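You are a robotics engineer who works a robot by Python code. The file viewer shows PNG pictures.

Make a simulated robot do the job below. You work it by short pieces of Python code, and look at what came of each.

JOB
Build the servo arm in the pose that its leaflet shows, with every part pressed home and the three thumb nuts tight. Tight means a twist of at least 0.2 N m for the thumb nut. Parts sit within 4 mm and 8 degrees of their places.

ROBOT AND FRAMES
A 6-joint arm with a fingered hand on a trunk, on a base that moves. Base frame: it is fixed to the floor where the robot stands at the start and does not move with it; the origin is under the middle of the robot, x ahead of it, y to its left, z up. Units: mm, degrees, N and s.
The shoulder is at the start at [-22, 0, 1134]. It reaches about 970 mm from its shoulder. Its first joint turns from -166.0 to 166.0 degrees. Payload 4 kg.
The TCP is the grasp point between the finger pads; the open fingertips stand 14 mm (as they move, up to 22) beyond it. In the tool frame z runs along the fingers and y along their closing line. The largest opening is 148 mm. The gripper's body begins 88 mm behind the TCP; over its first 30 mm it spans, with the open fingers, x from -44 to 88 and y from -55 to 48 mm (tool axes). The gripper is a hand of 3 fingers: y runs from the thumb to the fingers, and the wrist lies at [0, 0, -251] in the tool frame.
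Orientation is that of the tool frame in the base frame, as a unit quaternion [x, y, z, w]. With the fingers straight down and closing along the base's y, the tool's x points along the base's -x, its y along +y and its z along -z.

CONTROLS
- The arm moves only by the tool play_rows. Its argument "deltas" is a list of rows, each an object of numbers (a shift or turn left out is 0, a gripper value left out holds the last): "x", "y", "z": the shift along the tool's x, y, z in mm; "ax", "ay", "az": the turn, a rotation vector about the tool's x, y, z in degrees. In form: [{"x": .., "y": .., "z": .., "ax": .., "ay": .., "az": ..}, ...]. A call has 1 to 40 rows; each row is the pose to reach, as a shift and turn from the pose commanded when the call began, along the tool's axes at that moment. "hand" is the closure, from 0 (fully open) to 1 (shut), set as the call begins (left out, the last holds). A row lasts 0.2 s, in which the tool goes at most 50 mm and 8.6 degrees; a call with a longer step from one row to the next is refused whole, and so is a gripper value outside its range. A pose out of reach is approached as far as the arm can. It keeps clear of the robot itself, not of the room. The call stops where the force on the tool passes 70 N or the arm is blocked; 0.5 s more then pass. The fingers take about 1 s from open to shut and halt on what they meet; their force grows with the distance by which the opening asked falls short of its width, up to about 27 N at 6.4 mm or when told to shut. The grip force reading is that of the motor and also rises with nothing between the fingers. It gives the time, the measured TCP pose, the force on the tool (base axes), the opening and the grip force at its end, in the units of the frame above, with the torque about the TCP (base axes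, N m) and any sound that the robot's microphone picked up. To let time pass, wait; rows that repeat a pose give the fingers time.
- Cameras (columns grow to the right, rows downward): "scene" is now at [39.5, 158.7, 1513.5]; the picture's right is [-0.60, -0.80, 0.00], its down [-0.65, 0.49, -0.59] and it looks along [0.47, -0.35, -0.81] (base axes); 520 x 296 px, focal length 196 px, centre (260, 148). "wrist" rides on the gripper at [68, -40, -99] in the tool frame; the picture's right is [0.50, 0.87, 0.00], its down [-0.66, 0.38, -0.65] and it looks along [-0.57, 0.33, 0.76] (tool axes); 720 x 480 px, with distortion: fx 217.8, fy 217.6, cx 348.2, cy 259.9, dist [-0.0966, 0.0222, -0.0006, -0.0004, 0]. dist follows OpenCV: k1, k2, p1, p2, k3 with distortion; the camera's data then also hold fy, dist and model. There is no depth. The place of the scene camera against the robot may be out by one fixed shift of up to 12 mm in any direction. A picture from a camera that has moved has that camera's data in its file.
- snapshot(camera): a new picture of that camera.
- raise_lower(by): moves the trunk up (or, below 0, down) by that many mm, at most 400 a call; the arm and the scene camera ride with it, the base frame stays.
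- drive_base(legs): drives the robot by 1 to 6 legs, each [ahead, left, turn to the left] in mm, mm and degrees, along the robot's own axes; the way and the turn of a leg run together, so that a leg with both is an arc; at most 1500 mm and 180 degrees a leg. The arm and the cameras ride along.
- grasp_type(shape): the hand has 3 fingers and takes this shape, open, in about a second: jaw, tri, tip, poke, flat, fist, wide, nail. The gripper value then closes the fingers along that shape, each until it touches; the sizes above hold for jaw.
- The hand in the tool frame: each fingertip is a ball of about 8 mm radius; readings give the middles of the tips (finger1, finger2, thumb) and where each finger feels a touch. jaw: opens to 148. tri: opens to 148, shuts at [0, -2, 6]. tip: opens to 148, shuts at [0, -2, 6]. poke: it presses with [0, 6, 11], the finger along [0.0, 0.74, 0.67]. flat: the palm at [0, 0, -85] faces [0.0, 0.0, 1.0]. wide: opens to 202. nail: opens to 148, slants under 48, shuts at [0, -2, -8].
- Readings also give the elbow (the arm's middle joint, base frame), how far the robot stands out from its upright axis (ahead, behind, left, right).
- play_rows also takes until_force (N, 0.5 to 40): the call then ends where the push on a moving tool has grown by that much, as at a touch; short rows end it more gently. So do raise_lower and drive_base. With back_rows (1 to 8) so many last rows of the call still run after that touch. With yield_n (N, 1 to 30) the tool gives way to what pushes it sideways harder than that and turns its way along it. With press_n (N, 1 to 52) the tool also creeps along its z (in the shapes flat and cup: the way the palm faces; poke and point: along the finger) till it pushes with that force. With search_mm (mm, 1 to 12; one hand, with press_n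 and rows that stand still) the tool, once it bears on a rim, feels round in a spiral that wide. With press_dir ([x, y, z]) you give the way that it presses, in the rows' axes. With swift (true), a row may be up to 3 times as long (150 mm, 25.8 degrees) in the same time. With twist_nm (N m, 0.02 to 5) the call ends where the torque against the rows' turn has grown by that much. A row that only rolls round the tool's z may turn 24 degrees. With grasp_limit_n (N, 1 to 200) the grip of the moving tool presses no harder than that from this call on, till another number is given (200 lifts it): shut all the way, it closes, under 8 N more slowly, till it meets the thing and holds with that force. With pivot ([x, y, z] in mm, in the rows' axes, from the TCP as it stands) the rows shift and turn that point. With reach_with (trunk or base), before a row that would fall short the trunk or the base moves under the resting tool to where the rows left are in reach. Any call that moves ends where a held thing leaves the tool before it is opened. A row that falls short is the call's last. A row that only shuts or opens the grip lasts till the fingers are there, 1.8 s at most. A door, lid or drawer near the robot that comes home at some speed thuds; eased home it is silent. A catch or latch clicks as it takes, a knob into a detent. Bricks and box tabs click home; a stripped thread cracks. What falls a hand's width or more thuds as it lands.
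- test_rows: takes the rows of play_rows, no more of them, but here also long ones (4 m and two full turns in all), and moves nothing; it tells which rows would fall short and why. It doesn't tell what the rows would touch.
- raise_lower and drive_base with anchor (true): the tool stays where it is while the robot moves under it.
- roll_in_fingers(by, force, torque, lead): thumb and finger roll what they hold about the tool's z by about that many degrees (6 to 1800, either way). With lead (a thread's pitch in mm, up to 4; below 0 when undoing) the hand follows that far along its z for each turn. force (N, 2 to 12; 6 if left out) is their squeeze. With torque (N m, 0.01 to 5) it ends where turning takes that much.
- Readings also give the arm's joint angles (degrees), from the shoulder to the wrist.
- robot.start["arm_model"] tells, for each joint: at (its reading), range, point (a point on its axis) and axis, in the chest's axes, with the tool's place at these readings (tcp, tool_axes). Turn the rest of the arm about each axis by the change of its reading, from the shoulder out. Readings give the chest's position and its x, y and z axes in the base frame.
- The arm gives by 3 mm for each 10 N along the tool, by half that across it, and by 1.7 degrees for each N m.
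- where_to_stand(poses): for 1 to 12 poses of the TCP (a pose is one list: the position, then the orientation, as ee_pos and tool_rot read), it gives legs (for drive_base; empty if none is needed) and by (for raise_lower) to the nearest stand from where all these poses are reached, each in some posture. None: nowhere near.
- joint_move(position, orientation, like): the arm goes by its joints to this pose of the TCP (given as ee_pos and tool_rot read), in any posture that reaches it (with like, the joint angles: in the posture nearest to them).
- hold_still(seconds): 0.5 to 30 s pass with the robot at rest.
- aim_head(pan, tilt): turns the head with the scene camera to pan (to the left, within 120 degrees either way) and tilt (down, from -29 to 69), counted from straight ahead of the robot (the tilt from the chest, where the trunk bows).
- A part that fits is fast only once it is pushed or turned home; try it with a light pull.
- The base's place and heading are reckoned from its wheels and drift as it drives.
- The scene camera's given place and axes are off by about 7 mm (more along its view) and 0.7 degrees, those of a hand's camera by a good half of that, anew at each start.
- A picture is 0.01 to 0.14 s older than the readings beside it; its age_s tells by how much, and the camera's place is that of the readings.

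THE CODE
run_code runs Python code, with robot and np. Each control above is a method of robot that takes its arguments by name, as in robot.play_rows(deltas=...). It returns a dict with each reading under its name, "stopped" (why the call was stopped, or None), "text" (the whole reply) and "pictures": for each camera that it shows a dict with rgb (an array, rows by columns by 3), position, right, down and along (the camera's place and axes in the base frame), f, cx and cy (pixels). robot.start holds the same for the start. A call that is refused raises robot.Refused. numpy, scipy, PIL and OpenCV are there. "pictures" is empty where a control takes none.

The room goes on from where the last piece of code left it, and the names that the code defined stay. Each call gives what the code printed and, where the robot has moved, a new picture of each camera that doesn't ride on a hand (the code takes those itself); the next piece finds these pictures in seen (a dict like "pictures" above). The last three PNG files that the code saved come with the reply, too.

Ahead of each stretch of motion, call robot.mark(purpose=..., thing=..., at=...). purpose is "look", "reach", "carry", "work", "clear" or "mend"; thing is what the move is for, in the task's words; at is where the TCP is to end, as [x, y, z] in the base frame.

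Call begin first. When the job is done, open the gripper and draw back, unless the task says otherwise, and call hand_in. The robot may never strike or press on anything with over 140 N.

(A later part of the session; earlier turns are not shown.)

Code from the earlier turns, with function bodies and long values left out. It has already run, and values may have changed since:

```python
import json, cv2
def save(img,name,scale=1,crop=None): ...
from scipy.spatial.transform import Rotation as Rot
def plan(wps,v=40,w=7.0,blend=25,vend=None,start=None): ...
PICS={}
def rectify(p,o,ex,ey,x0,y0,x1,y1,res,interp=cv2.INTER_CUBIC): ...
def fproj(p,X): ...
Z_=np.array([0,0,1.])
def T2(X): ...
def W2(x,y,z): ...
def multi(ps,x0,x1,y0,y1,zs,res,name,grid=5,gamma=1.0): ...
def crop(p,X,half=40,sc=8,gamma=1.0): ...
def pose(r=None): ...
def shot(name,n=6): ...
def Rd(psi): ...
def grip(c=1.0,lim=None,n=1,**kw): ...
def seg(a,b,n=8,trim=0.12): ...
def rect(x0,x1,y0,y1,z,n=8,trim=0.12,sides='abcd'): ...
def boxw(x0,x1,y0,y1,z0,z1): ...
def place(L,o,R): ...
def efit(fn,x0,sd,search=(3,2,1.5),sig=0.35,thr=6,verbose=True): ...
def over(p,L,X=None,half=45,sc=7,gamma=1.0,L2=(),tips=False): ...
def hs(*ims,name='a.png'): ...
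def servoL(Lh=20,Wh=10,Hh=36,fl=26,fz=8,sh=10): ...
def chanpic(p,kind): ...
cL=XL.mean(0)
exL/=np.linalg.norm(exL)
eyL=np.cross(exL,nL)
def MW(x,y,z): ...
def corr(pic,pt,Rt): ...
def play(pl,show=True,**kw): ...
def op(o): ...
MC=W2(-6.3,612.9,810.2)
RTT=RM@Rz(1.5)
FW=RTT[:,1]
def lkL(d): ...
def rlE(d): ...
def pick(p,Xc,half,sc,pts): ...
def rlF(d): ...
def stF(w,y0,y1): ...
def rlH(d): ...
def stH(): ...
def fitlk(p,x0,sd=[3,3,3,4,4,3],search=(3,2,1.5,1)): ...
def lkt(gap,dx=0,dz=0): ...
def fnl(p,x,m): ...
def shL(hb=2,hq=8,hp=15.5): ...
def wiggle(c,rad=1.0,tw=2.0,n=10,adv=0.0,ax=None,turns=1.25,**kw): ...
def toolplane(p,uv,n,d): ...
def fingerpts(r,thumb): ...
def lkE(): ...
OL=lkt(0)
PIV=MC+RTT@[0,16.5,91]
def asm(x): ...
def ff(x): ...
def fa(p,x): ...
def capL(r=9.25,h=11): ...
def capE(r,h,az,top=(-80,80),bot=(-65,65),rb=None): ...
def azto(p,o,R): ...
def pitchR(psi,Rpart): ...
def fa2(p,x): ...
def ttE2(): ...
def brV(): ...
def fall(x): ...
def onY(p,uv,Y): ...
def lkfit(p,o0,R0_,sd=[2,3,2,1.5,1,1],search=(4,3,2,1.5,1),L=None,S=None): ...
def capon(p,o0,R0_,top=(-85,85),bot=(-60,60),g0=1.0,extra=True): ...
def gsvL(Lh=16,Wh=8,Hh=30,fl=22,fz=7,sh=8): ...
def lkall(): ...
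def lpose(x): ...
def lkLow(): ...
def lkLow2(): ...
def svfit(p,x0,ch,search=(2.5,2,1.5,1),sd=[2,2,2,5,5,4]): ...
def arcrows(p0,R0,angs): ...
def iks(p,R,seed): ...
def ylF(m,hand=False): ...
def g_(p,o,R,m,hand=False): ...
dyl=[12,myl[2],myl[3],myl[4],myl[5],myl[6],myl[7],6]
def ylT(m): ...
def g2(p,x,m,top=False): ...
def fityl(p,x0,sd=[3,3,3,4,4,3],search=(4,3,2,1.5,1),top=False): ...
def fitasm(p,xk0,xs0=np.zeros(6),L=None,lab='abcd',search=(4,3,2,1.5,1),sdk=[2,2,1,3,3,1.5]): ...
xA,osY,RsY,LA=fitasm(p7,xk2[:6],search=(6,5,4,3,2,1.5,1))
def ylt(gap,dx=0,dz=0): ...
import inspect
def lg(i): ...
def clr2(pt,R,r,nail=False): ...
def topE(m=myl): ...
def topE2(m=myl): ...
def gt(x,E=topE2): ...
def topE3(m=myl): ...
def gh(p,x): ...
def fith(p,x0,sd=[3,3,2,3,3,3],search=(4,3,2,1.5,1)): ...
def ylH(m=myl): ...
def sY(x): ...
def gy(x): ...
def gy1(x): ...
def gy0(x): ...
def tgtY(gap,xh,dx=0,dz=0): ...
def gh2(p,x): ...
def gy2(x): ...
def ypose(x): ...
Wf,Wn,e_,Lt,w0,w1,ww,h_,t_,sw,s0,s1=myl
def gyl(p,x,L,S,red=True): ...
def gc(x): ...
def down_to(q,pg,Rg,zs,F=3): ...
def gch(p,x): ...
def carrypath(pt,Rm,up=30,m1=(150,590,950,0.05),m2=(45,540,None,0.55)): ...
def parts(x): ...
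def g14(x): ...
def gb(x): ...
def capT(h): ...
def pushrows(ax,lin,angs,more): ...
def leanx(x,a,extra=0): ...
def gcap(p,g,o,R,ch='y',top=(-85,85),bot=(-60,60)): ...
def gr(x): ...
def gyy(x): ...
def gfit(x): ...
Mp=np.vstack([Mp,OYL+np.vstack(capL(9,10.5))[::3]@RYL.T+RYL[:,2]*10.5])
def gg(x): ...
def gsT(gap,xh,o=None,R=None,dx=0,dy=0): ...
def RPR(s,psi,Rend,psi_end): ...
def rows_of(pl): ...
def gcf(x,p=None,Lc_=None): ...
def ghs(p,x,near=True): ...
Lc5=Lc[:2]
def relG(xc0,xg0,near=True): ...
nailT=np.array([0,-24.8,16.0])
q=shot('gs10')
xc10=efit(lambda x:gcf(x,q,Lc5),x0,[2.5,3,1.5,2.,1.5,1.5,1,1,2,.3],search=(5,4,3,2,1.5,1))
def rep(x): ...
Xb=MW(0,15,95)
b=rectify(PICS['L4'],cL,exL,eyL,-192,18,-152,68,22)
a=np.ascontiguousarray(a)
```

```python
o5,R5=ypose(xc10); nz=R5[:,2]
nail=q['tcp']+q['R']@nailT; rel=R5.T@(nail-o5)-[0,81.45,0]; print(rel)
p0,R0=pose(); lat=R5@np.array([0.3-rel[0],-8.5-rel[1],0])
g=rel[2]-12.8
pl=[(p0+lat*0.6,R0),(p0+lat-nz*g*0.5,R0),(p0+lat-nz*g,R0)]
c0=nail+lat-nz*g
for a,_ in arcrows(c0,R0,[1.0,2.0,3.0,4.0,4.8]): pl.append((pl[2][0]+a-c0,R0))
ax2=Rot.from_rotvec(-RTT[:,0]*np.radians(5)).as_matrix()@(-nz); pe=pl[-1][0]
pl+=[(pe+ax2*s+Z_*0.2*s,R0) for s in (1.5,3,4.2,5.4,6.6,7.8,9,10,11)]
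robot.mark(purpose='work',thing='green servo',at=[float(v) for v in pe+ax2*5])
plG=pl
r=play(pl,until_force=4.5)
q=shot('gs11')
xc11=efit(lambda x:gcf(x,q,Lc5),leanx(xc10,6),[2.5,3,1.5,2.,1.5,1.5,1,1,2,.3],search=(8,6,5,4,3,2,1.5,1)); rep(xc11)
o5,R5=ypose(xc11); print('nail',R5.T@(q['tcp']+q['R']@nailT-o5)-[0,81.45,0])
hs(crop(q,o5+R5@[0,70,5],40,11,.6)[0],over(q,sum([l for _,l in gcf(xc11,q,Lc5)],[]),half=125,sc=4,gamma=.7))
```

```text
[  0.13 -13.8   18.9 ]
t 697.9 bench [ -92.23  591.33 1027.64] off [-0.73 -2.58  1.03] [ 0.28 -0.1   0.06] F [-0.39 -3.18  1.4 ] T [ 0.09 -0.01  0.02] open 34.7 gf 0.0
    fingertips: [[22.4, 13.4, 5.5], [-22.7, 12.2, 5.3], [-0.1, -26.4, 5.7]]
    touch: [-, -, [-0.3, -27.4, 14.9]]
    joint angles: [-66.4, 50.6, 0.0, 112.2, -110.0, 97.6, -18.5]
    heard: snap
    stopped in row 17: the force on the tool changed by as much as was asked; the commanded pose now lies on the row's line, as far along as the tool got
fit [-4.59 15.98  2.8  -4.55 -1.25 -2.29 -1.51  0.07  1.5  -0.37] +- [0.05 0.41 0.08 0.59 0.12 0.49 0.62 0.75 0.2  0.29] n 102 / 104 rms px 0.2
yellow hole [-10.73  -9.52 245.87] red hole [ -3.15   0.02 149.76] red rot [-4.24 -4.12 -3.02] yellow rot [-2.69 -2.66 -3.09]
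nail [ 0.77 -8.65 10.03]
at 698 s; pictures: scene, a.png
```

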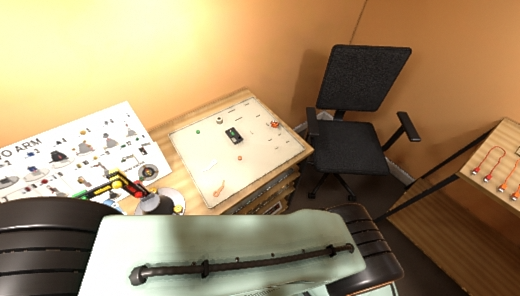

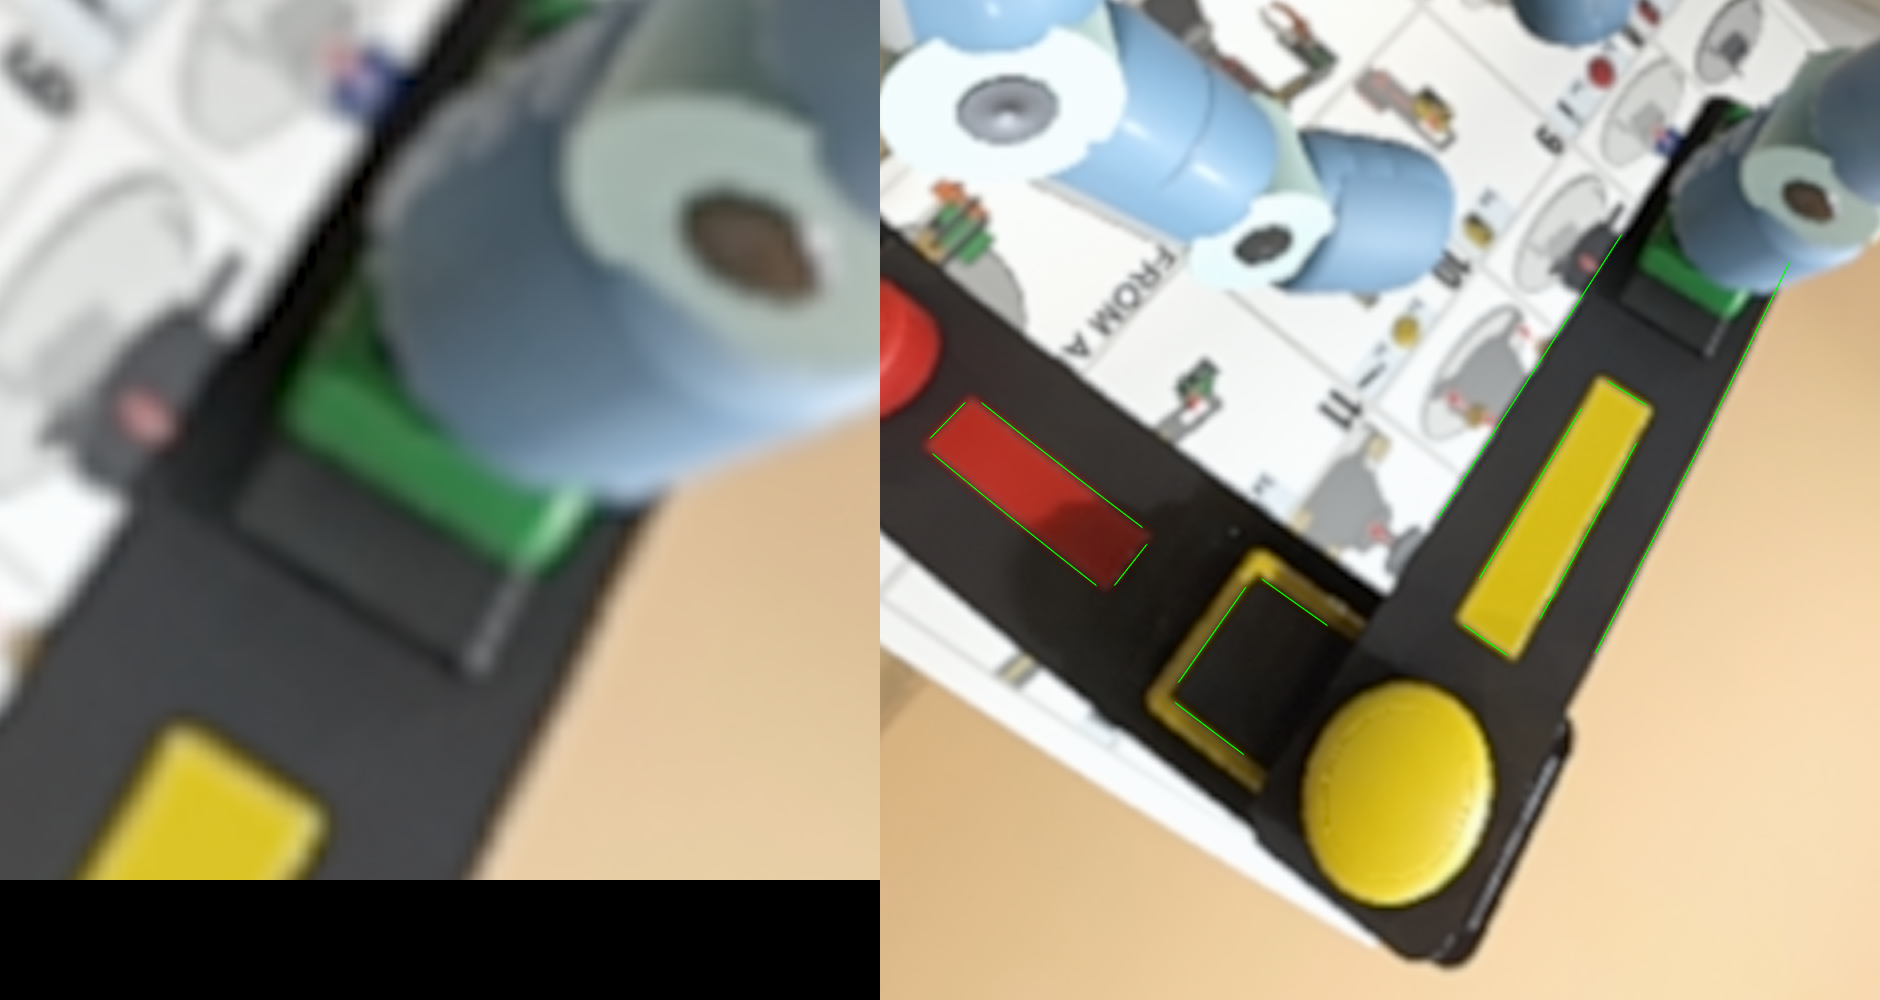

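```python
OYLr,RYLr=ypose(xc10)      # rest pose now
Mp=np.vstack([Mp,OYLr+RYLr@[0,81.45,10]+np.vstack(gsvL(15,7.5,32,21,8,6.8))[::2]@RYLr.T])
yawM=np.degrees(np.arctan2(T2(RTT[:,0])[1],T2(RTT[:,0])[0])); print(yawM)
Rp=Rd(yawM); stackC=OYLr+RYLr@[0,0,(10.5-44.6)/2]
pPin=stackC+RTT[:,0]*18.75+Z_*5.5+FW*1.0
p0,R0=pose()
back=[plG[i] for i in (12,9,7,5,3)]+[(plG[2][0]+nz*4,R0)]
wps=[(plG[2][0]+nz*28+W2(8,0,25),RPR(0.95,80,R0,90)),(W2(-50,545,1105),RPR(0.45,38,R0,90)),(pPin+W2(-8,-12,62),RPR(0.03,yawM+3,R0,90)),(pPin+Z_*42,Rp)]
plx=back+plan(wps,start=back[-1],blend=22,v=36,w=7)
print(len(plx),[int(min(clr2(a,b,36).values())) for a,b in plx])
t=robot.test_rows(deltas=rows_of(plx)); print(t['text'])
hs(over(PICS['f0'],place(servoL(20,10,33.4,26,8,10)+rect(-10,10,-20,20,-37.4,2,0),osY,RsY),half=70,sc=8))
```

```text
-5.1
27 [2, 1, 2, 3, 7, 10, 17, 20, 18, 16, 16, 19, 24, 31, 39, 44, 50, 48, 45, 44, 43, 42, 40, 39, 37, 32, 24]
every row is in reach
fingertips at the last pose, as now bent (base frame): [[581.0, -63.0, 1094.0], [625.0, -73.0, 1094.0], [594.0, -106.0, 1094.0]]
at 698 s; pictures: scene, a.png
```

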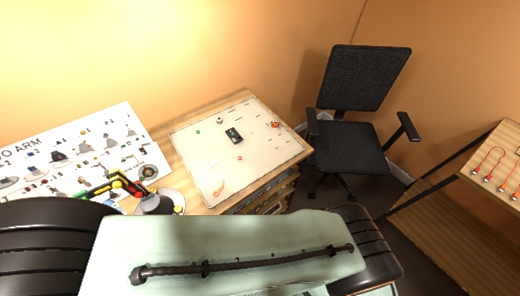

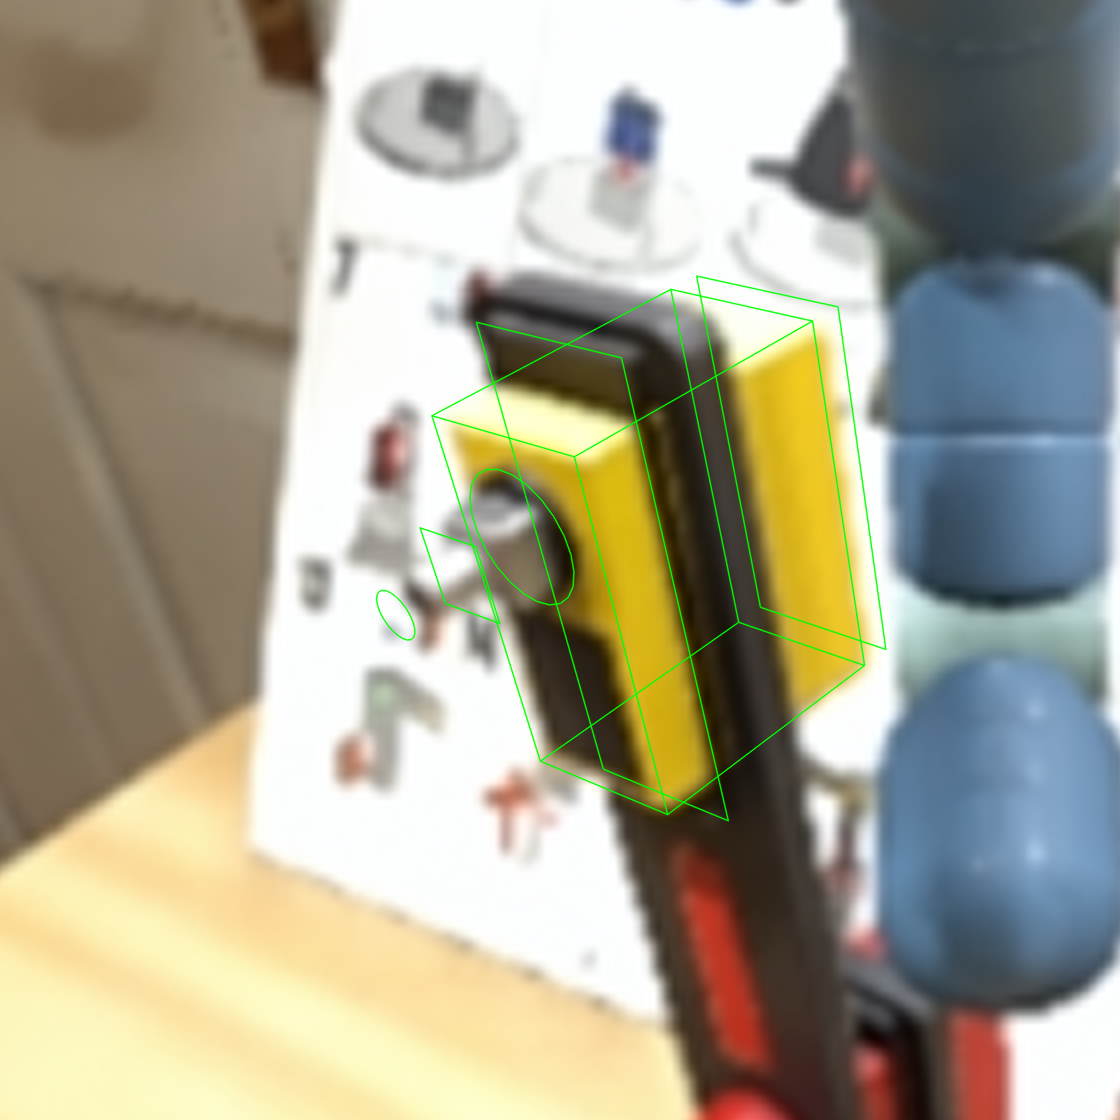

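```python
robot.mark(purpose='clear',thing='green servo',at=[float(v) for v in plx[7][0]])
r=play(plx[:7])
robot.mark(purpose='reach',thing='bracket (through the top of the arm)',at=[float(v) for v in pPin])
r=play(plx[7:],hand=op(76))
q=shot('bp0'); save(q['rgb'],'b.png',2)
o,R,os_,Rr,ol=parts(xc10)
def asmL(x):
    o,R,os_,Rr,ol=parts(x)
    return place(lkL(dyl)+stF(sw,s0,s1),o,R)+place(capL(8.9,9.7),o+R@[0,0,9.7],R)+place(boxw(-10,10,-20,20,-36,0),os_,Rr)+place(boxw(-15,15,-13,113,-6,0),ol,Rr)+place(gsvL(15,7.5,30,21,8,6.8),o+R@[0,81.45,10],R)
hs(over(q,asmL(xc10),X=o+R@[0,20,0],half=100,sc=6,gamma=.7))
```

```text
t 699.8 bench [ -91.97  560.51 1028.29] off [ 0.39 -2.09  0.26] [-0.06  0.06 -0.04] F [-0.57 -0.28  0.4 ] T [-0.01 -0.05 -0.03] open 35.7 gf 0.2
    fingertips: [[22.4, 13.4, 5.5], [-22.7, 12.2, 5.3], [-0.1, -26.4, 5.7]]
    joint angles: [-70.2, 49.3, 0.0, 114.7, -105.6, 97.5, -14.9]
t 704.2 bench [   2.29  604.79 1100.81] off [ 0.8  -0.85  0.77] [0.07 0.27 0.  ] F [-0.34 -0.45  0.7 ] T [-0.03 -0.01 -0.01] open 75.2 gf 0.1
    fingertips: [[39.3, 22.9, 5.8], [-39.6, 23.5, 5.8], [0.1, -46.1, 6.2]]
    joint angles: [-36.3, 18.0, 0.0, 90.7, -4.4, 65.4, -47.2]
at 704 s; pictures: scene, b.png, a.png
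```

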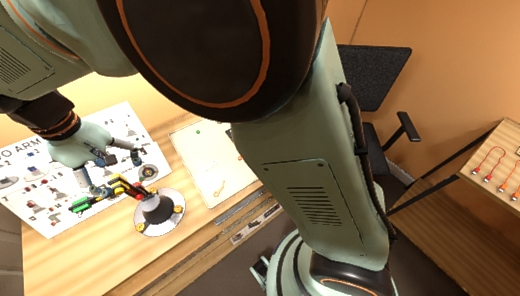

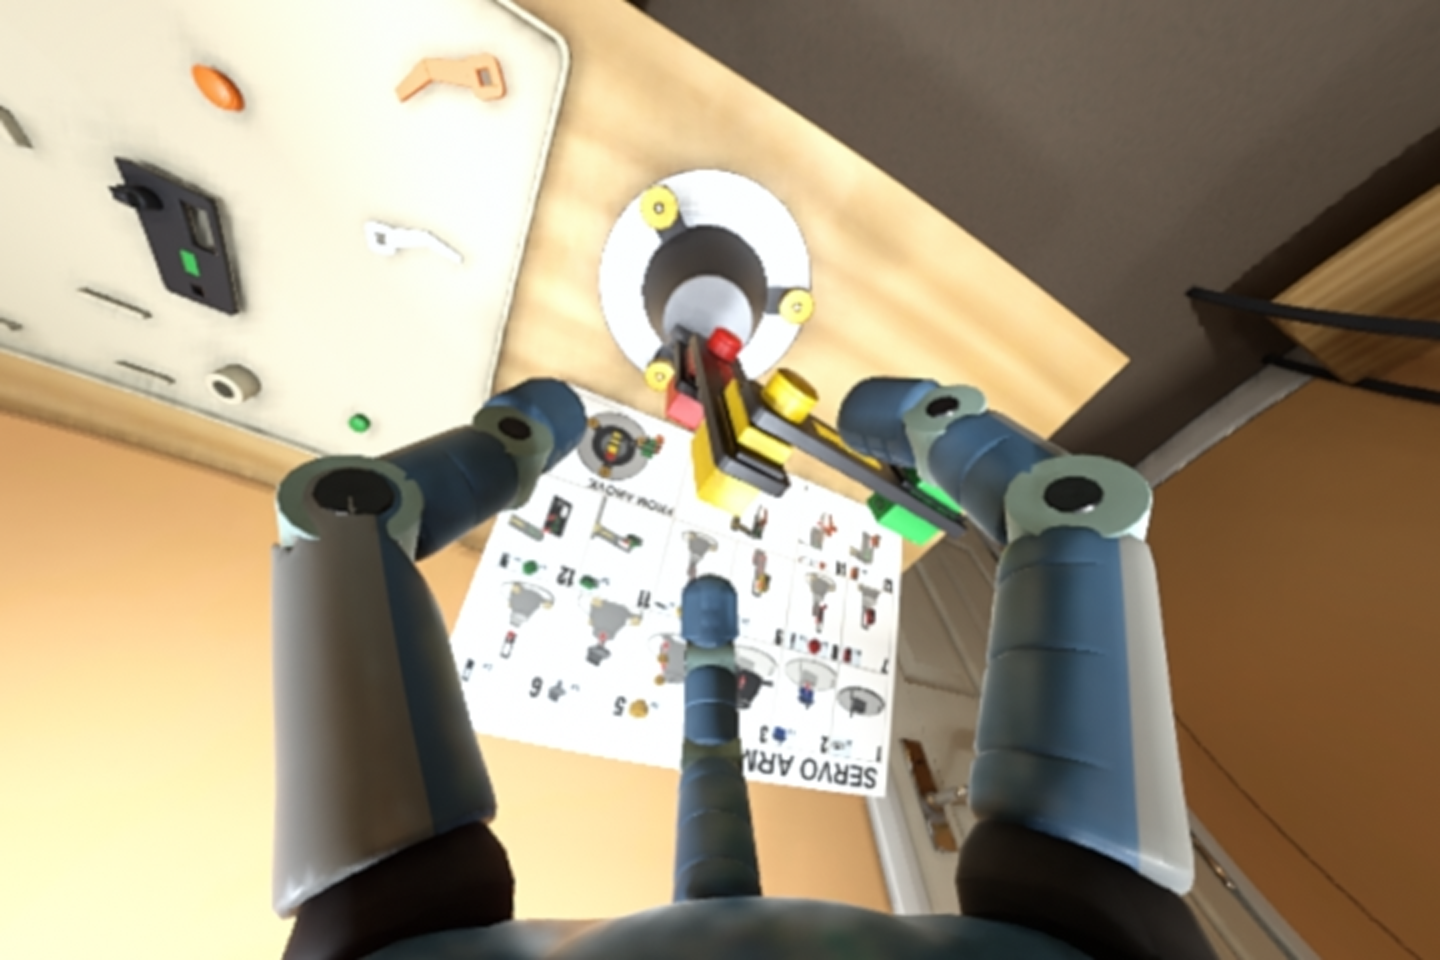

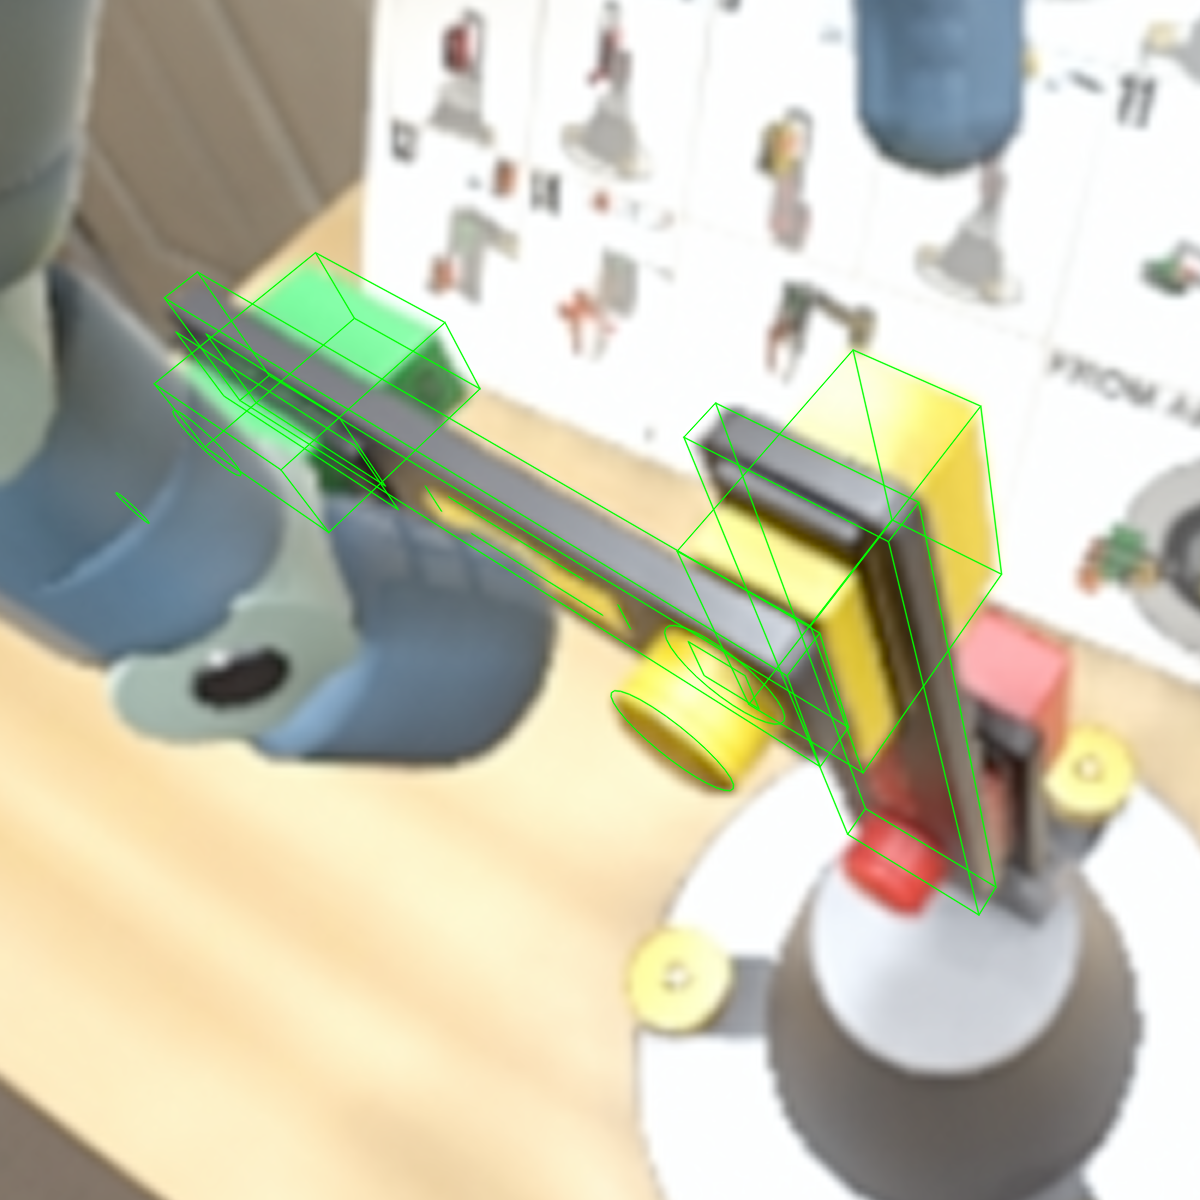

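```python
pc,Rc=corr(q,pPin,Rp); p0,R0=pose()
r=play([(p0+(pc-p0)*t,Rc) for t in (0.15,0.38,0.62,0.82,0.94,1.0)],until_force=3)
r=grip(1.0,lim=15,n=1)
q=shot('bp1')
hs(over(q,asmL(xc10),X=o+R@[0,0,0],half=90,sc=6,gamma=.7))
```

```text
t 706.4 bench [   0.91  605.52 1057.92] off [ 0.19 -0.99  0.41] [-0.22  0.08  0.11] F [-0.09 -0.11 -0.7 ] T [-0.01  0.03 -0.01] open 75.2 gf 0.0
    fingertips: [[39.3, 22.9, 5.8], [-39.6, 23.5, 5.8], [0.1, -46.1, 6.2]]
    joint angles: [-36.1, 20.9, 0.0, 93.7, -4.9, 60.1, -46.8]
t 711.9 bench [   0.56  605.83 1057.69] off [-0.16 -0.68  0.19] [-0.18  0.11  0.1 ] F [ 0.19  0.13 -0.6 ] T [-0.04  0.   -0.02] open 31.0 gf 14.7
    mean force: [-0.06, 0.19, -0.39]
    fingertips: [[31.8, 18.4, 4.9], [-34.2, 17.8, 4.5], [0.3, -4.3, 4.4]]
    touch: [[27.5, 17.9, 5.4], [-28.4, 18.1, 5.1], [-1.8, 0.0, 3.8]]
    joint angles: [-36.1, 20.9, 0.0, 93.7, -4.9, 60.0, -46.8]
at 712 s; pictures: scene, a.png
```

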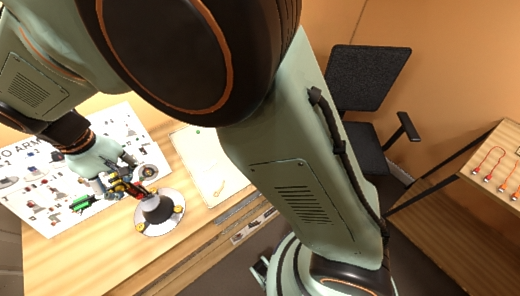

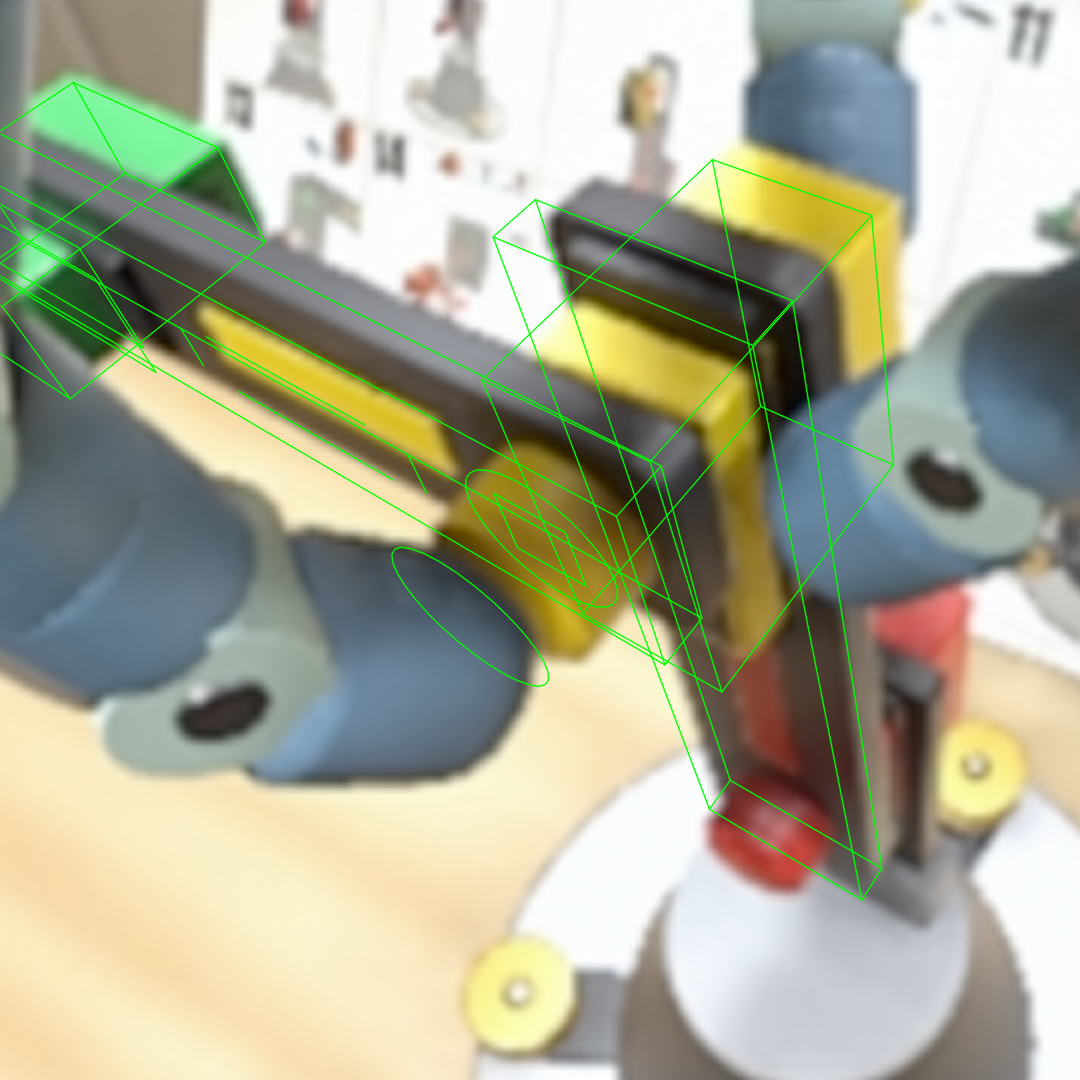

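```python
def gtop(x,p=None):
    p=q if p is None else p
    o,R,os_,Rr,ol=parts(x)
    return [(chanpic(p,'y'),place(stF(sw,s0,s1),o,R)+place([seg((-8,20,-.2),(8,20,-.2),6,0),seg((-8,20,-7.5),(8,20,-7.5),6,0),seg((10,20,-19),(10,20,-33),6,0)][1:2],os_,Rr)),(p,place([seg((12.5,22,-t_),(12.5,60,-t_),10,0),seg((-12.5,20,-.3),(-12.5,60,-.3),10,0)],o,R)+place([seg((-9,113,-5.7),(9,113,-5.7),6,0),seg((15,30,-5.7),(15,50,-5.7),6,0)],ol,Rr))]
xp0=efit(lambda x:gtop(x,PICS['bp0']),xc10,[2,2,.7,1,1,1,.3,.3,.3,.2],search=(4,3,2,1.5,1)); rep(xp0)
x0=xp0.copy(); x0[0]+=2.5; x0[1]+=3; x0[3]-=1; x0[4]+=1
xp1=efit(gtop,x0,[2,2,.5,1,1,1,.3,.3,.3,.2],search=(5,4,3,2,1.5,1)); rep(xp1)
hs(over(PICS['bp0'],sum([l for _,l in gtop(xp0,PICS['bp0'])],[]),half=80,sc=6,gamma=.7),over(q,sum([l for _,l in gtop(xp1)],[]),half=90,sc=5.5,gamma=.7))
```

```text
fit [-6.03  1.56 -0.12  1.41 -2.77 -0.41  0.38 -0.3   1.46 -0.02] +- [0.51 0.26 0.57 0.43 0.7  0.31 0.29 0.29 0.29 0.16] n 52 / 70 rms px 0.23
yellow hole [-12.16 -23.94 242.95] red hole [ -2.41  -0.8  149.32] red rot [ 3.69 -5.57 -1.58] yellow rot [ 3.31 -4.11 -1.25]
fit [-2.3   3.85  1.55 -1.75 -1.32  0.44  0.57 -0.36  1.65  0.25] +- [0.35 0.22 0.33 0.3  0.36 0.18 0.28 0.28 0.26 0.14] n 68 / 70 rms px 0.22
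yellow hole [ -8.44 -21.64 244.62] red hole [ -1.02  -3.05 149.72] red rot [ 0.72 -4.32 -0.74] yellow rot [ 0.15 -2.67 -0.39]
at 712 s; pictures: a.png
```

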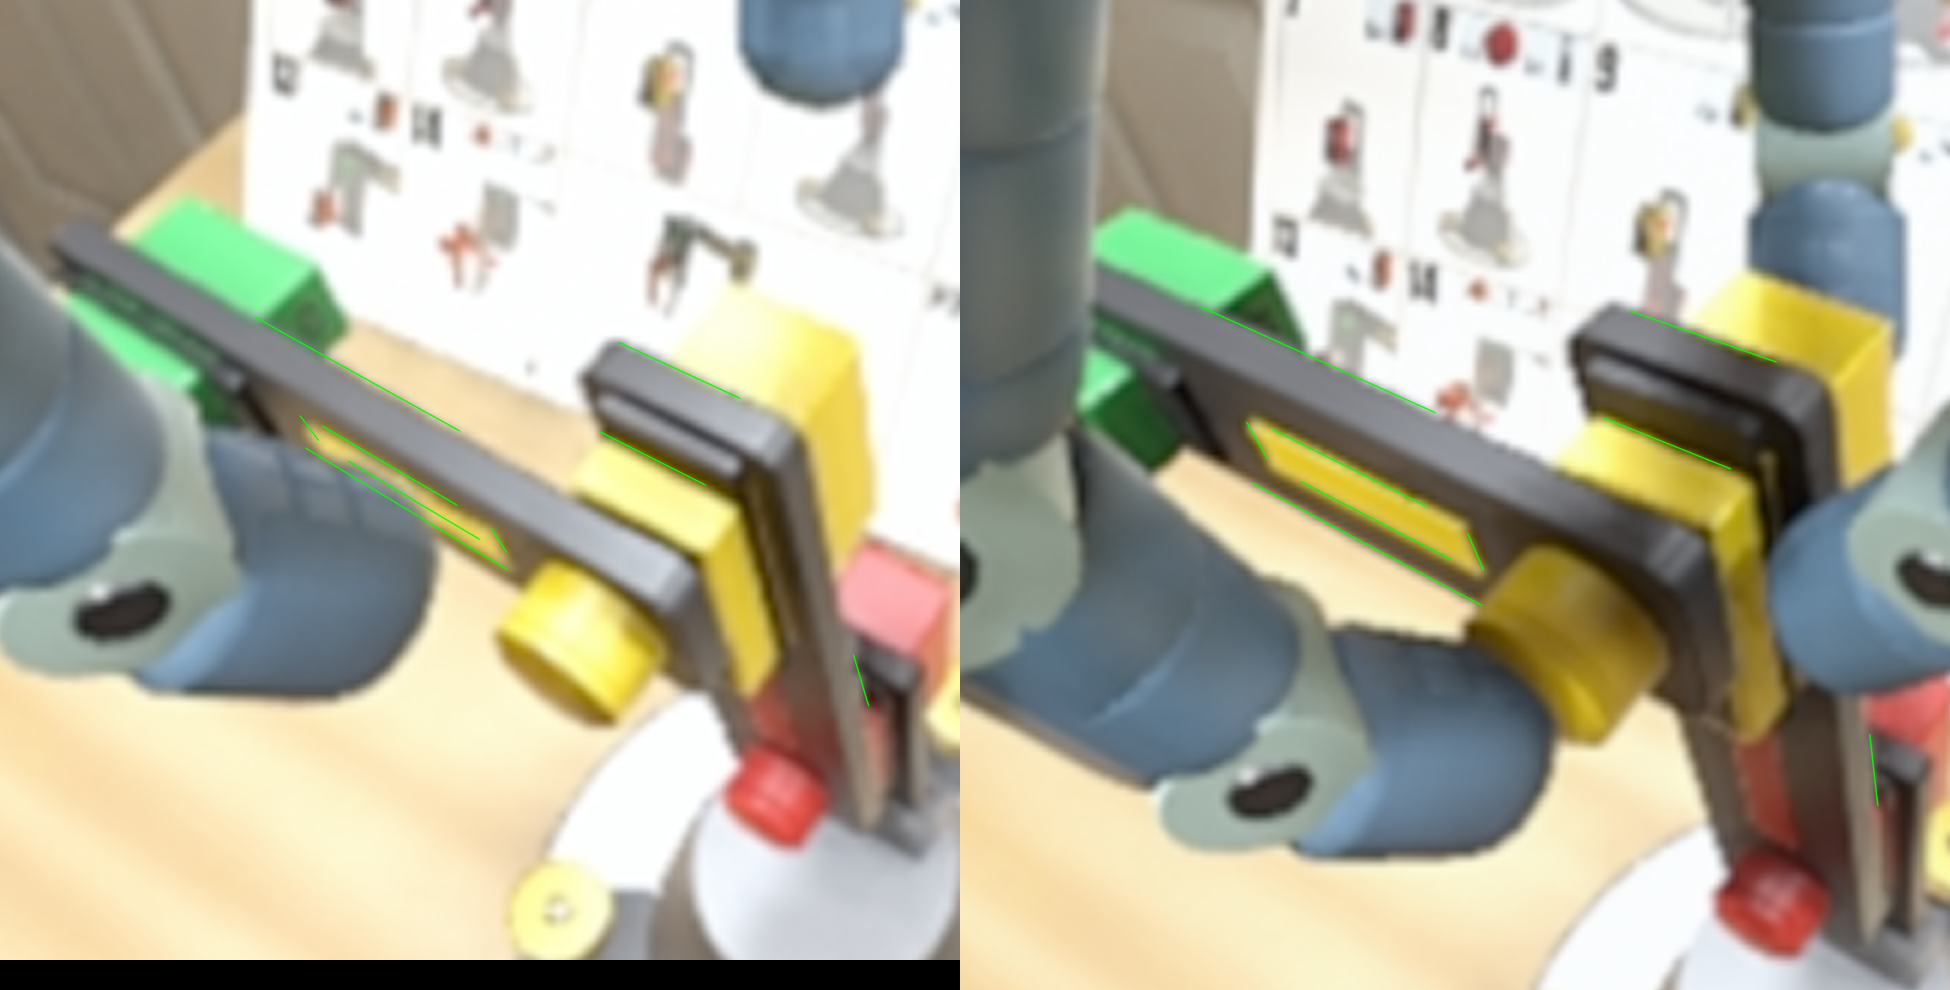

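```python
p0,R0=pose(); PB=MW(0,16.5,84)
def tilt_to(p0,R0,dx,dy):
    Rw=Rot.from_rotvec(RTT@np.array([-dy,dx,0])/160).as_matrix(); return PB+Rw@(p0-PB),Rw@R0
robot.mark(purpose='work',thing='bracket',at=[float(v) for v in tilt_to(p0,R0,4.1,2.2)[0]])
r=play([tilt_to(p0,R0,4.1*t,2.2*t) for t in (.5,1)])
p1,R1=pose()
pl=[(p1,R1)]*4
for i in range(1,19):
    a=2*np.pi*i/9; rad=min(1,i/12)*(i<18); pl.append(tilt_to(p1,R1,3.0*rad*np.cos(a),2.2*rad*np.sin(a)))
r=play(pl,press_n=10)
q=shot('bp2')
x0=xp1.copy(); x0[0]+=4; x0[1]+=2; x0[3]-=.7; x0[4]+=1.4
xp2=efit(gtop,x0,[2,2,.5,1,1,1,.3,.3,.3,.2],search=(5,4,3,2,1.5,1)); rep(xp2)
hs(over(q,sum([l for _,l in gtop(xp2)],[]),half=90,sc=5.5,gamma=.7),crop(q,MW(0,16,110),40,12,.6)[0])
```

```text
t 713.2 bench [   5.4   606.86 1057.89] off [ 0.31 -1.51  0.33] [-0.12  0.05  0.13] F [-0.24  0.27 -1.1 ] T [-0.    0.01 -0.01] open 31.3 gf 15.2
    fingertips: [[31.8, 18.4, 4.9], [-34.2, 17.8, 4.5], [0.3, -4.3, 4.4]]
    touch: [[27.2, 17.8, 5.1], [-29.3, 18.1, 5.4], [-2.3, 0.9, 4.0]]
    joint angles: [-34.8, 20.4, 0.0, 94.3, -3.0, 59.4, -49.1]
t 718.2 bench [   4.52  606.19 1055.5 ] off [-0.65 -1.92  4.37] [0.2  0.32 0.07] F [-0.72 -2.21  9.8 ] T [-0.03  0.16  0.01] open 31.3 gf 15.1
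    fingertips: [[31.8, 18.4, 4.9], [-32.6, 17.7, 5.5], [0.3, -4.3, 4.4]]
    touch: [[27.4, 18.8, 4.5], [-28.5, 17.5, 3.9], [-2.3, 0.7, 3.5]]
    joint angles: [-34.8, 20.4, 0.0, 94.8, -2.9, 58.5, -49.1]
fit [ 2.5   3.41  2.3  -2.19  0.23  0.03  0.64 -0.39  1.64  0.37] +- [0.34 0.2  0.3  0.27 0.34 0.17 0.28 0.28 0.26 0.14] n 70 / 70 rms px 0.18
yellow hole [ -3.63 -22.08 245.37] red hole [  1.36  -4.03 150.19] red rot [ 0.32 -2.78 -1.2 ] yellow rot [-0.31 -1.13 -0.82]
at 719 s; pictures: scene, a.png
```

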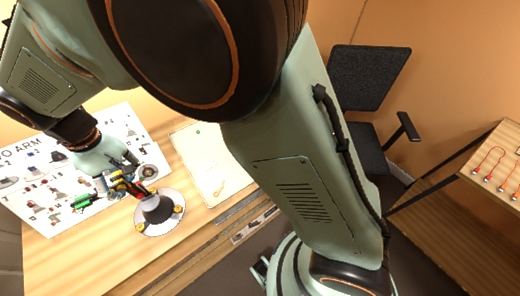

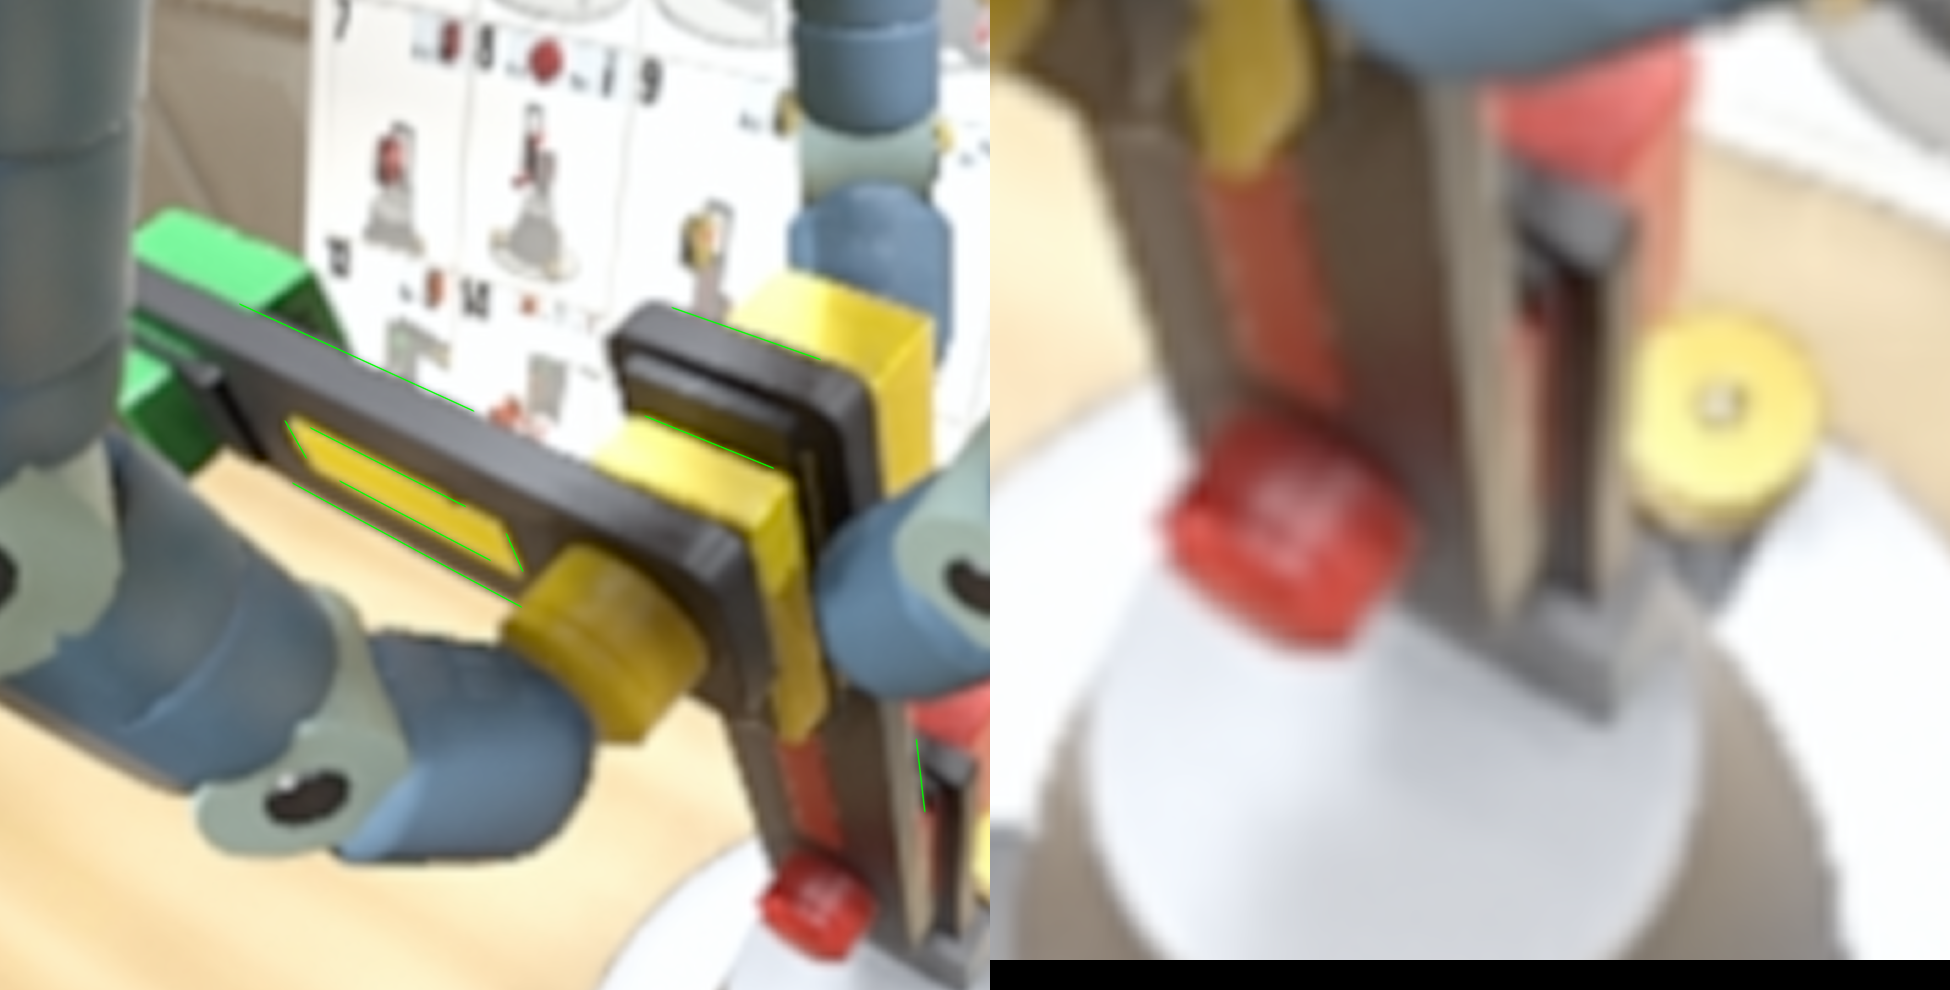

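```python
ks=['tt0','br0','br3','yc0','rl0','ye0','tray0','tray1','n2a','gs0','bp0']
Xp=W2(390,735,818)
for k in PICS:
    p=PICS[k]
    try:
        uv=fproj(p,Xp)[0]; d=np.linalg.norm(p['position']-Xp); 
        if 20<uv[0]<700 and 20<uv[1]<460 and d<260 and (Xp-p['position'])@np.array(p['along'])>0: print(k,int(d),uv.round(),T2(p['position']).round(),p.get('stand'))
    except Exception as e: pass
multi([PICS[k] for k in ('tray1','br3','yc0')],335,445,675,800,[818],5.5,'a.png',grid=10)
```

```text
blue0 197 [278. 211.] [382. 628. 984.] 2
blue1 159 [253. 241.] [378. 629. 936.] 2
blue2 161 [251. 243.] [377. 626. 937.] 2
cone0 257 [371. 356.] [524. 544. 927.] 2
cone1 255 [372. 355.] [524. 547. 926.] 2
n3a 236 [211. 306.] [414. 532. 937.] 2
n3b 225 [200. 325.] [413. 533. 916.] 2
n2a 245 [482. 289.] [592. 717. 955.] 2
n2b 223 [503. 320.] [590. 717. 917.] 2
n1a 258 [ 86. 247.] [206. 858. 951.] 2
n1b 239 [ 35. 281.] [208. 858. 915.] 2
red0 207 [635.  25.] [532. 757. 968.] 2
rl0 136 [222.  74.] [356. 689. 941.] 2
rl1 111 [178.  66.] [353. 689. 913.] 2
rl2 112 [180.  71.] [354. 688. 913.] 2
rl3 137 [218.  71.] [353. 689. 942.] 2
rl4 144 [226.  74.] [354. 688. 950.] 2
rl5 127 [196.  72.] [357. 682. 929.] 2
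rl6 101 [135.  70.] [358. 681. 898.] 2
rl7 100 [134.  68.] [358. 682. 897.] 2
rl8 126 [195.  74.] [358. 681. 928.] 2
yc0 224 [ 93. 245.] [285. 570. 928.] 2
yc1 209 [ 43. 269.] [284. 573. 900.] 2
gs1 252 [540. 302.] [206. 604. 932.] 2
gs2 253 [540. 301.] [206. 604. 932.] 2
at 719 s; pictures: a.png
```

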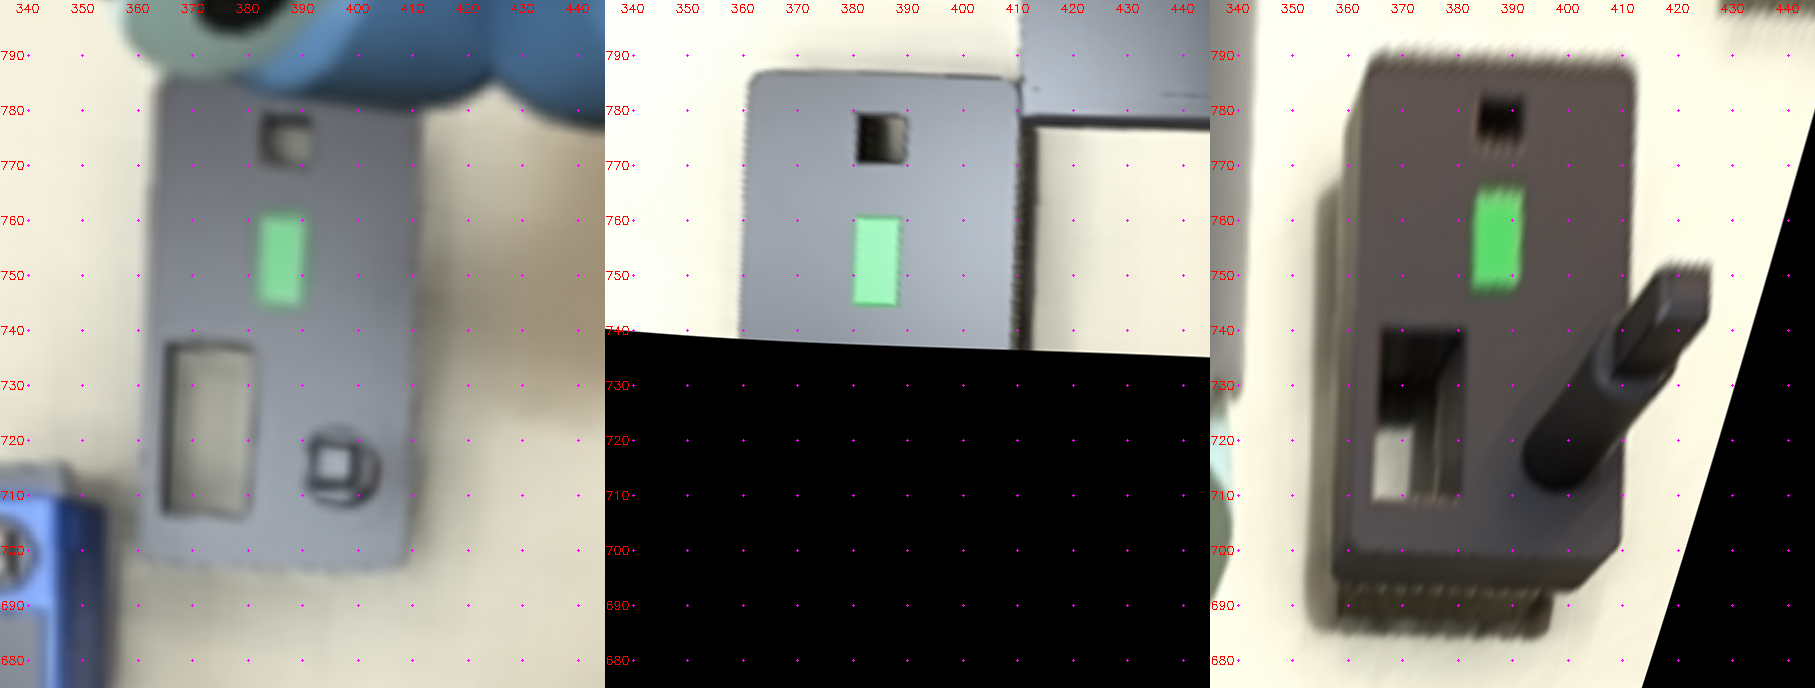

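```python
multi([PICS[k] for k in ('rl0','rl1','blue1')],335,445,675,800,[819],5.5,'a.png',grid=10)
hs(crop(PICS['n2b'],W2(386,742,815),60,8,.7)[0],crop(PICS['n1b'],W2(386,742,815),70,7,.7)[0],name='b.png')
```

```text
at 719 s; pictures: a.png, b.png
```

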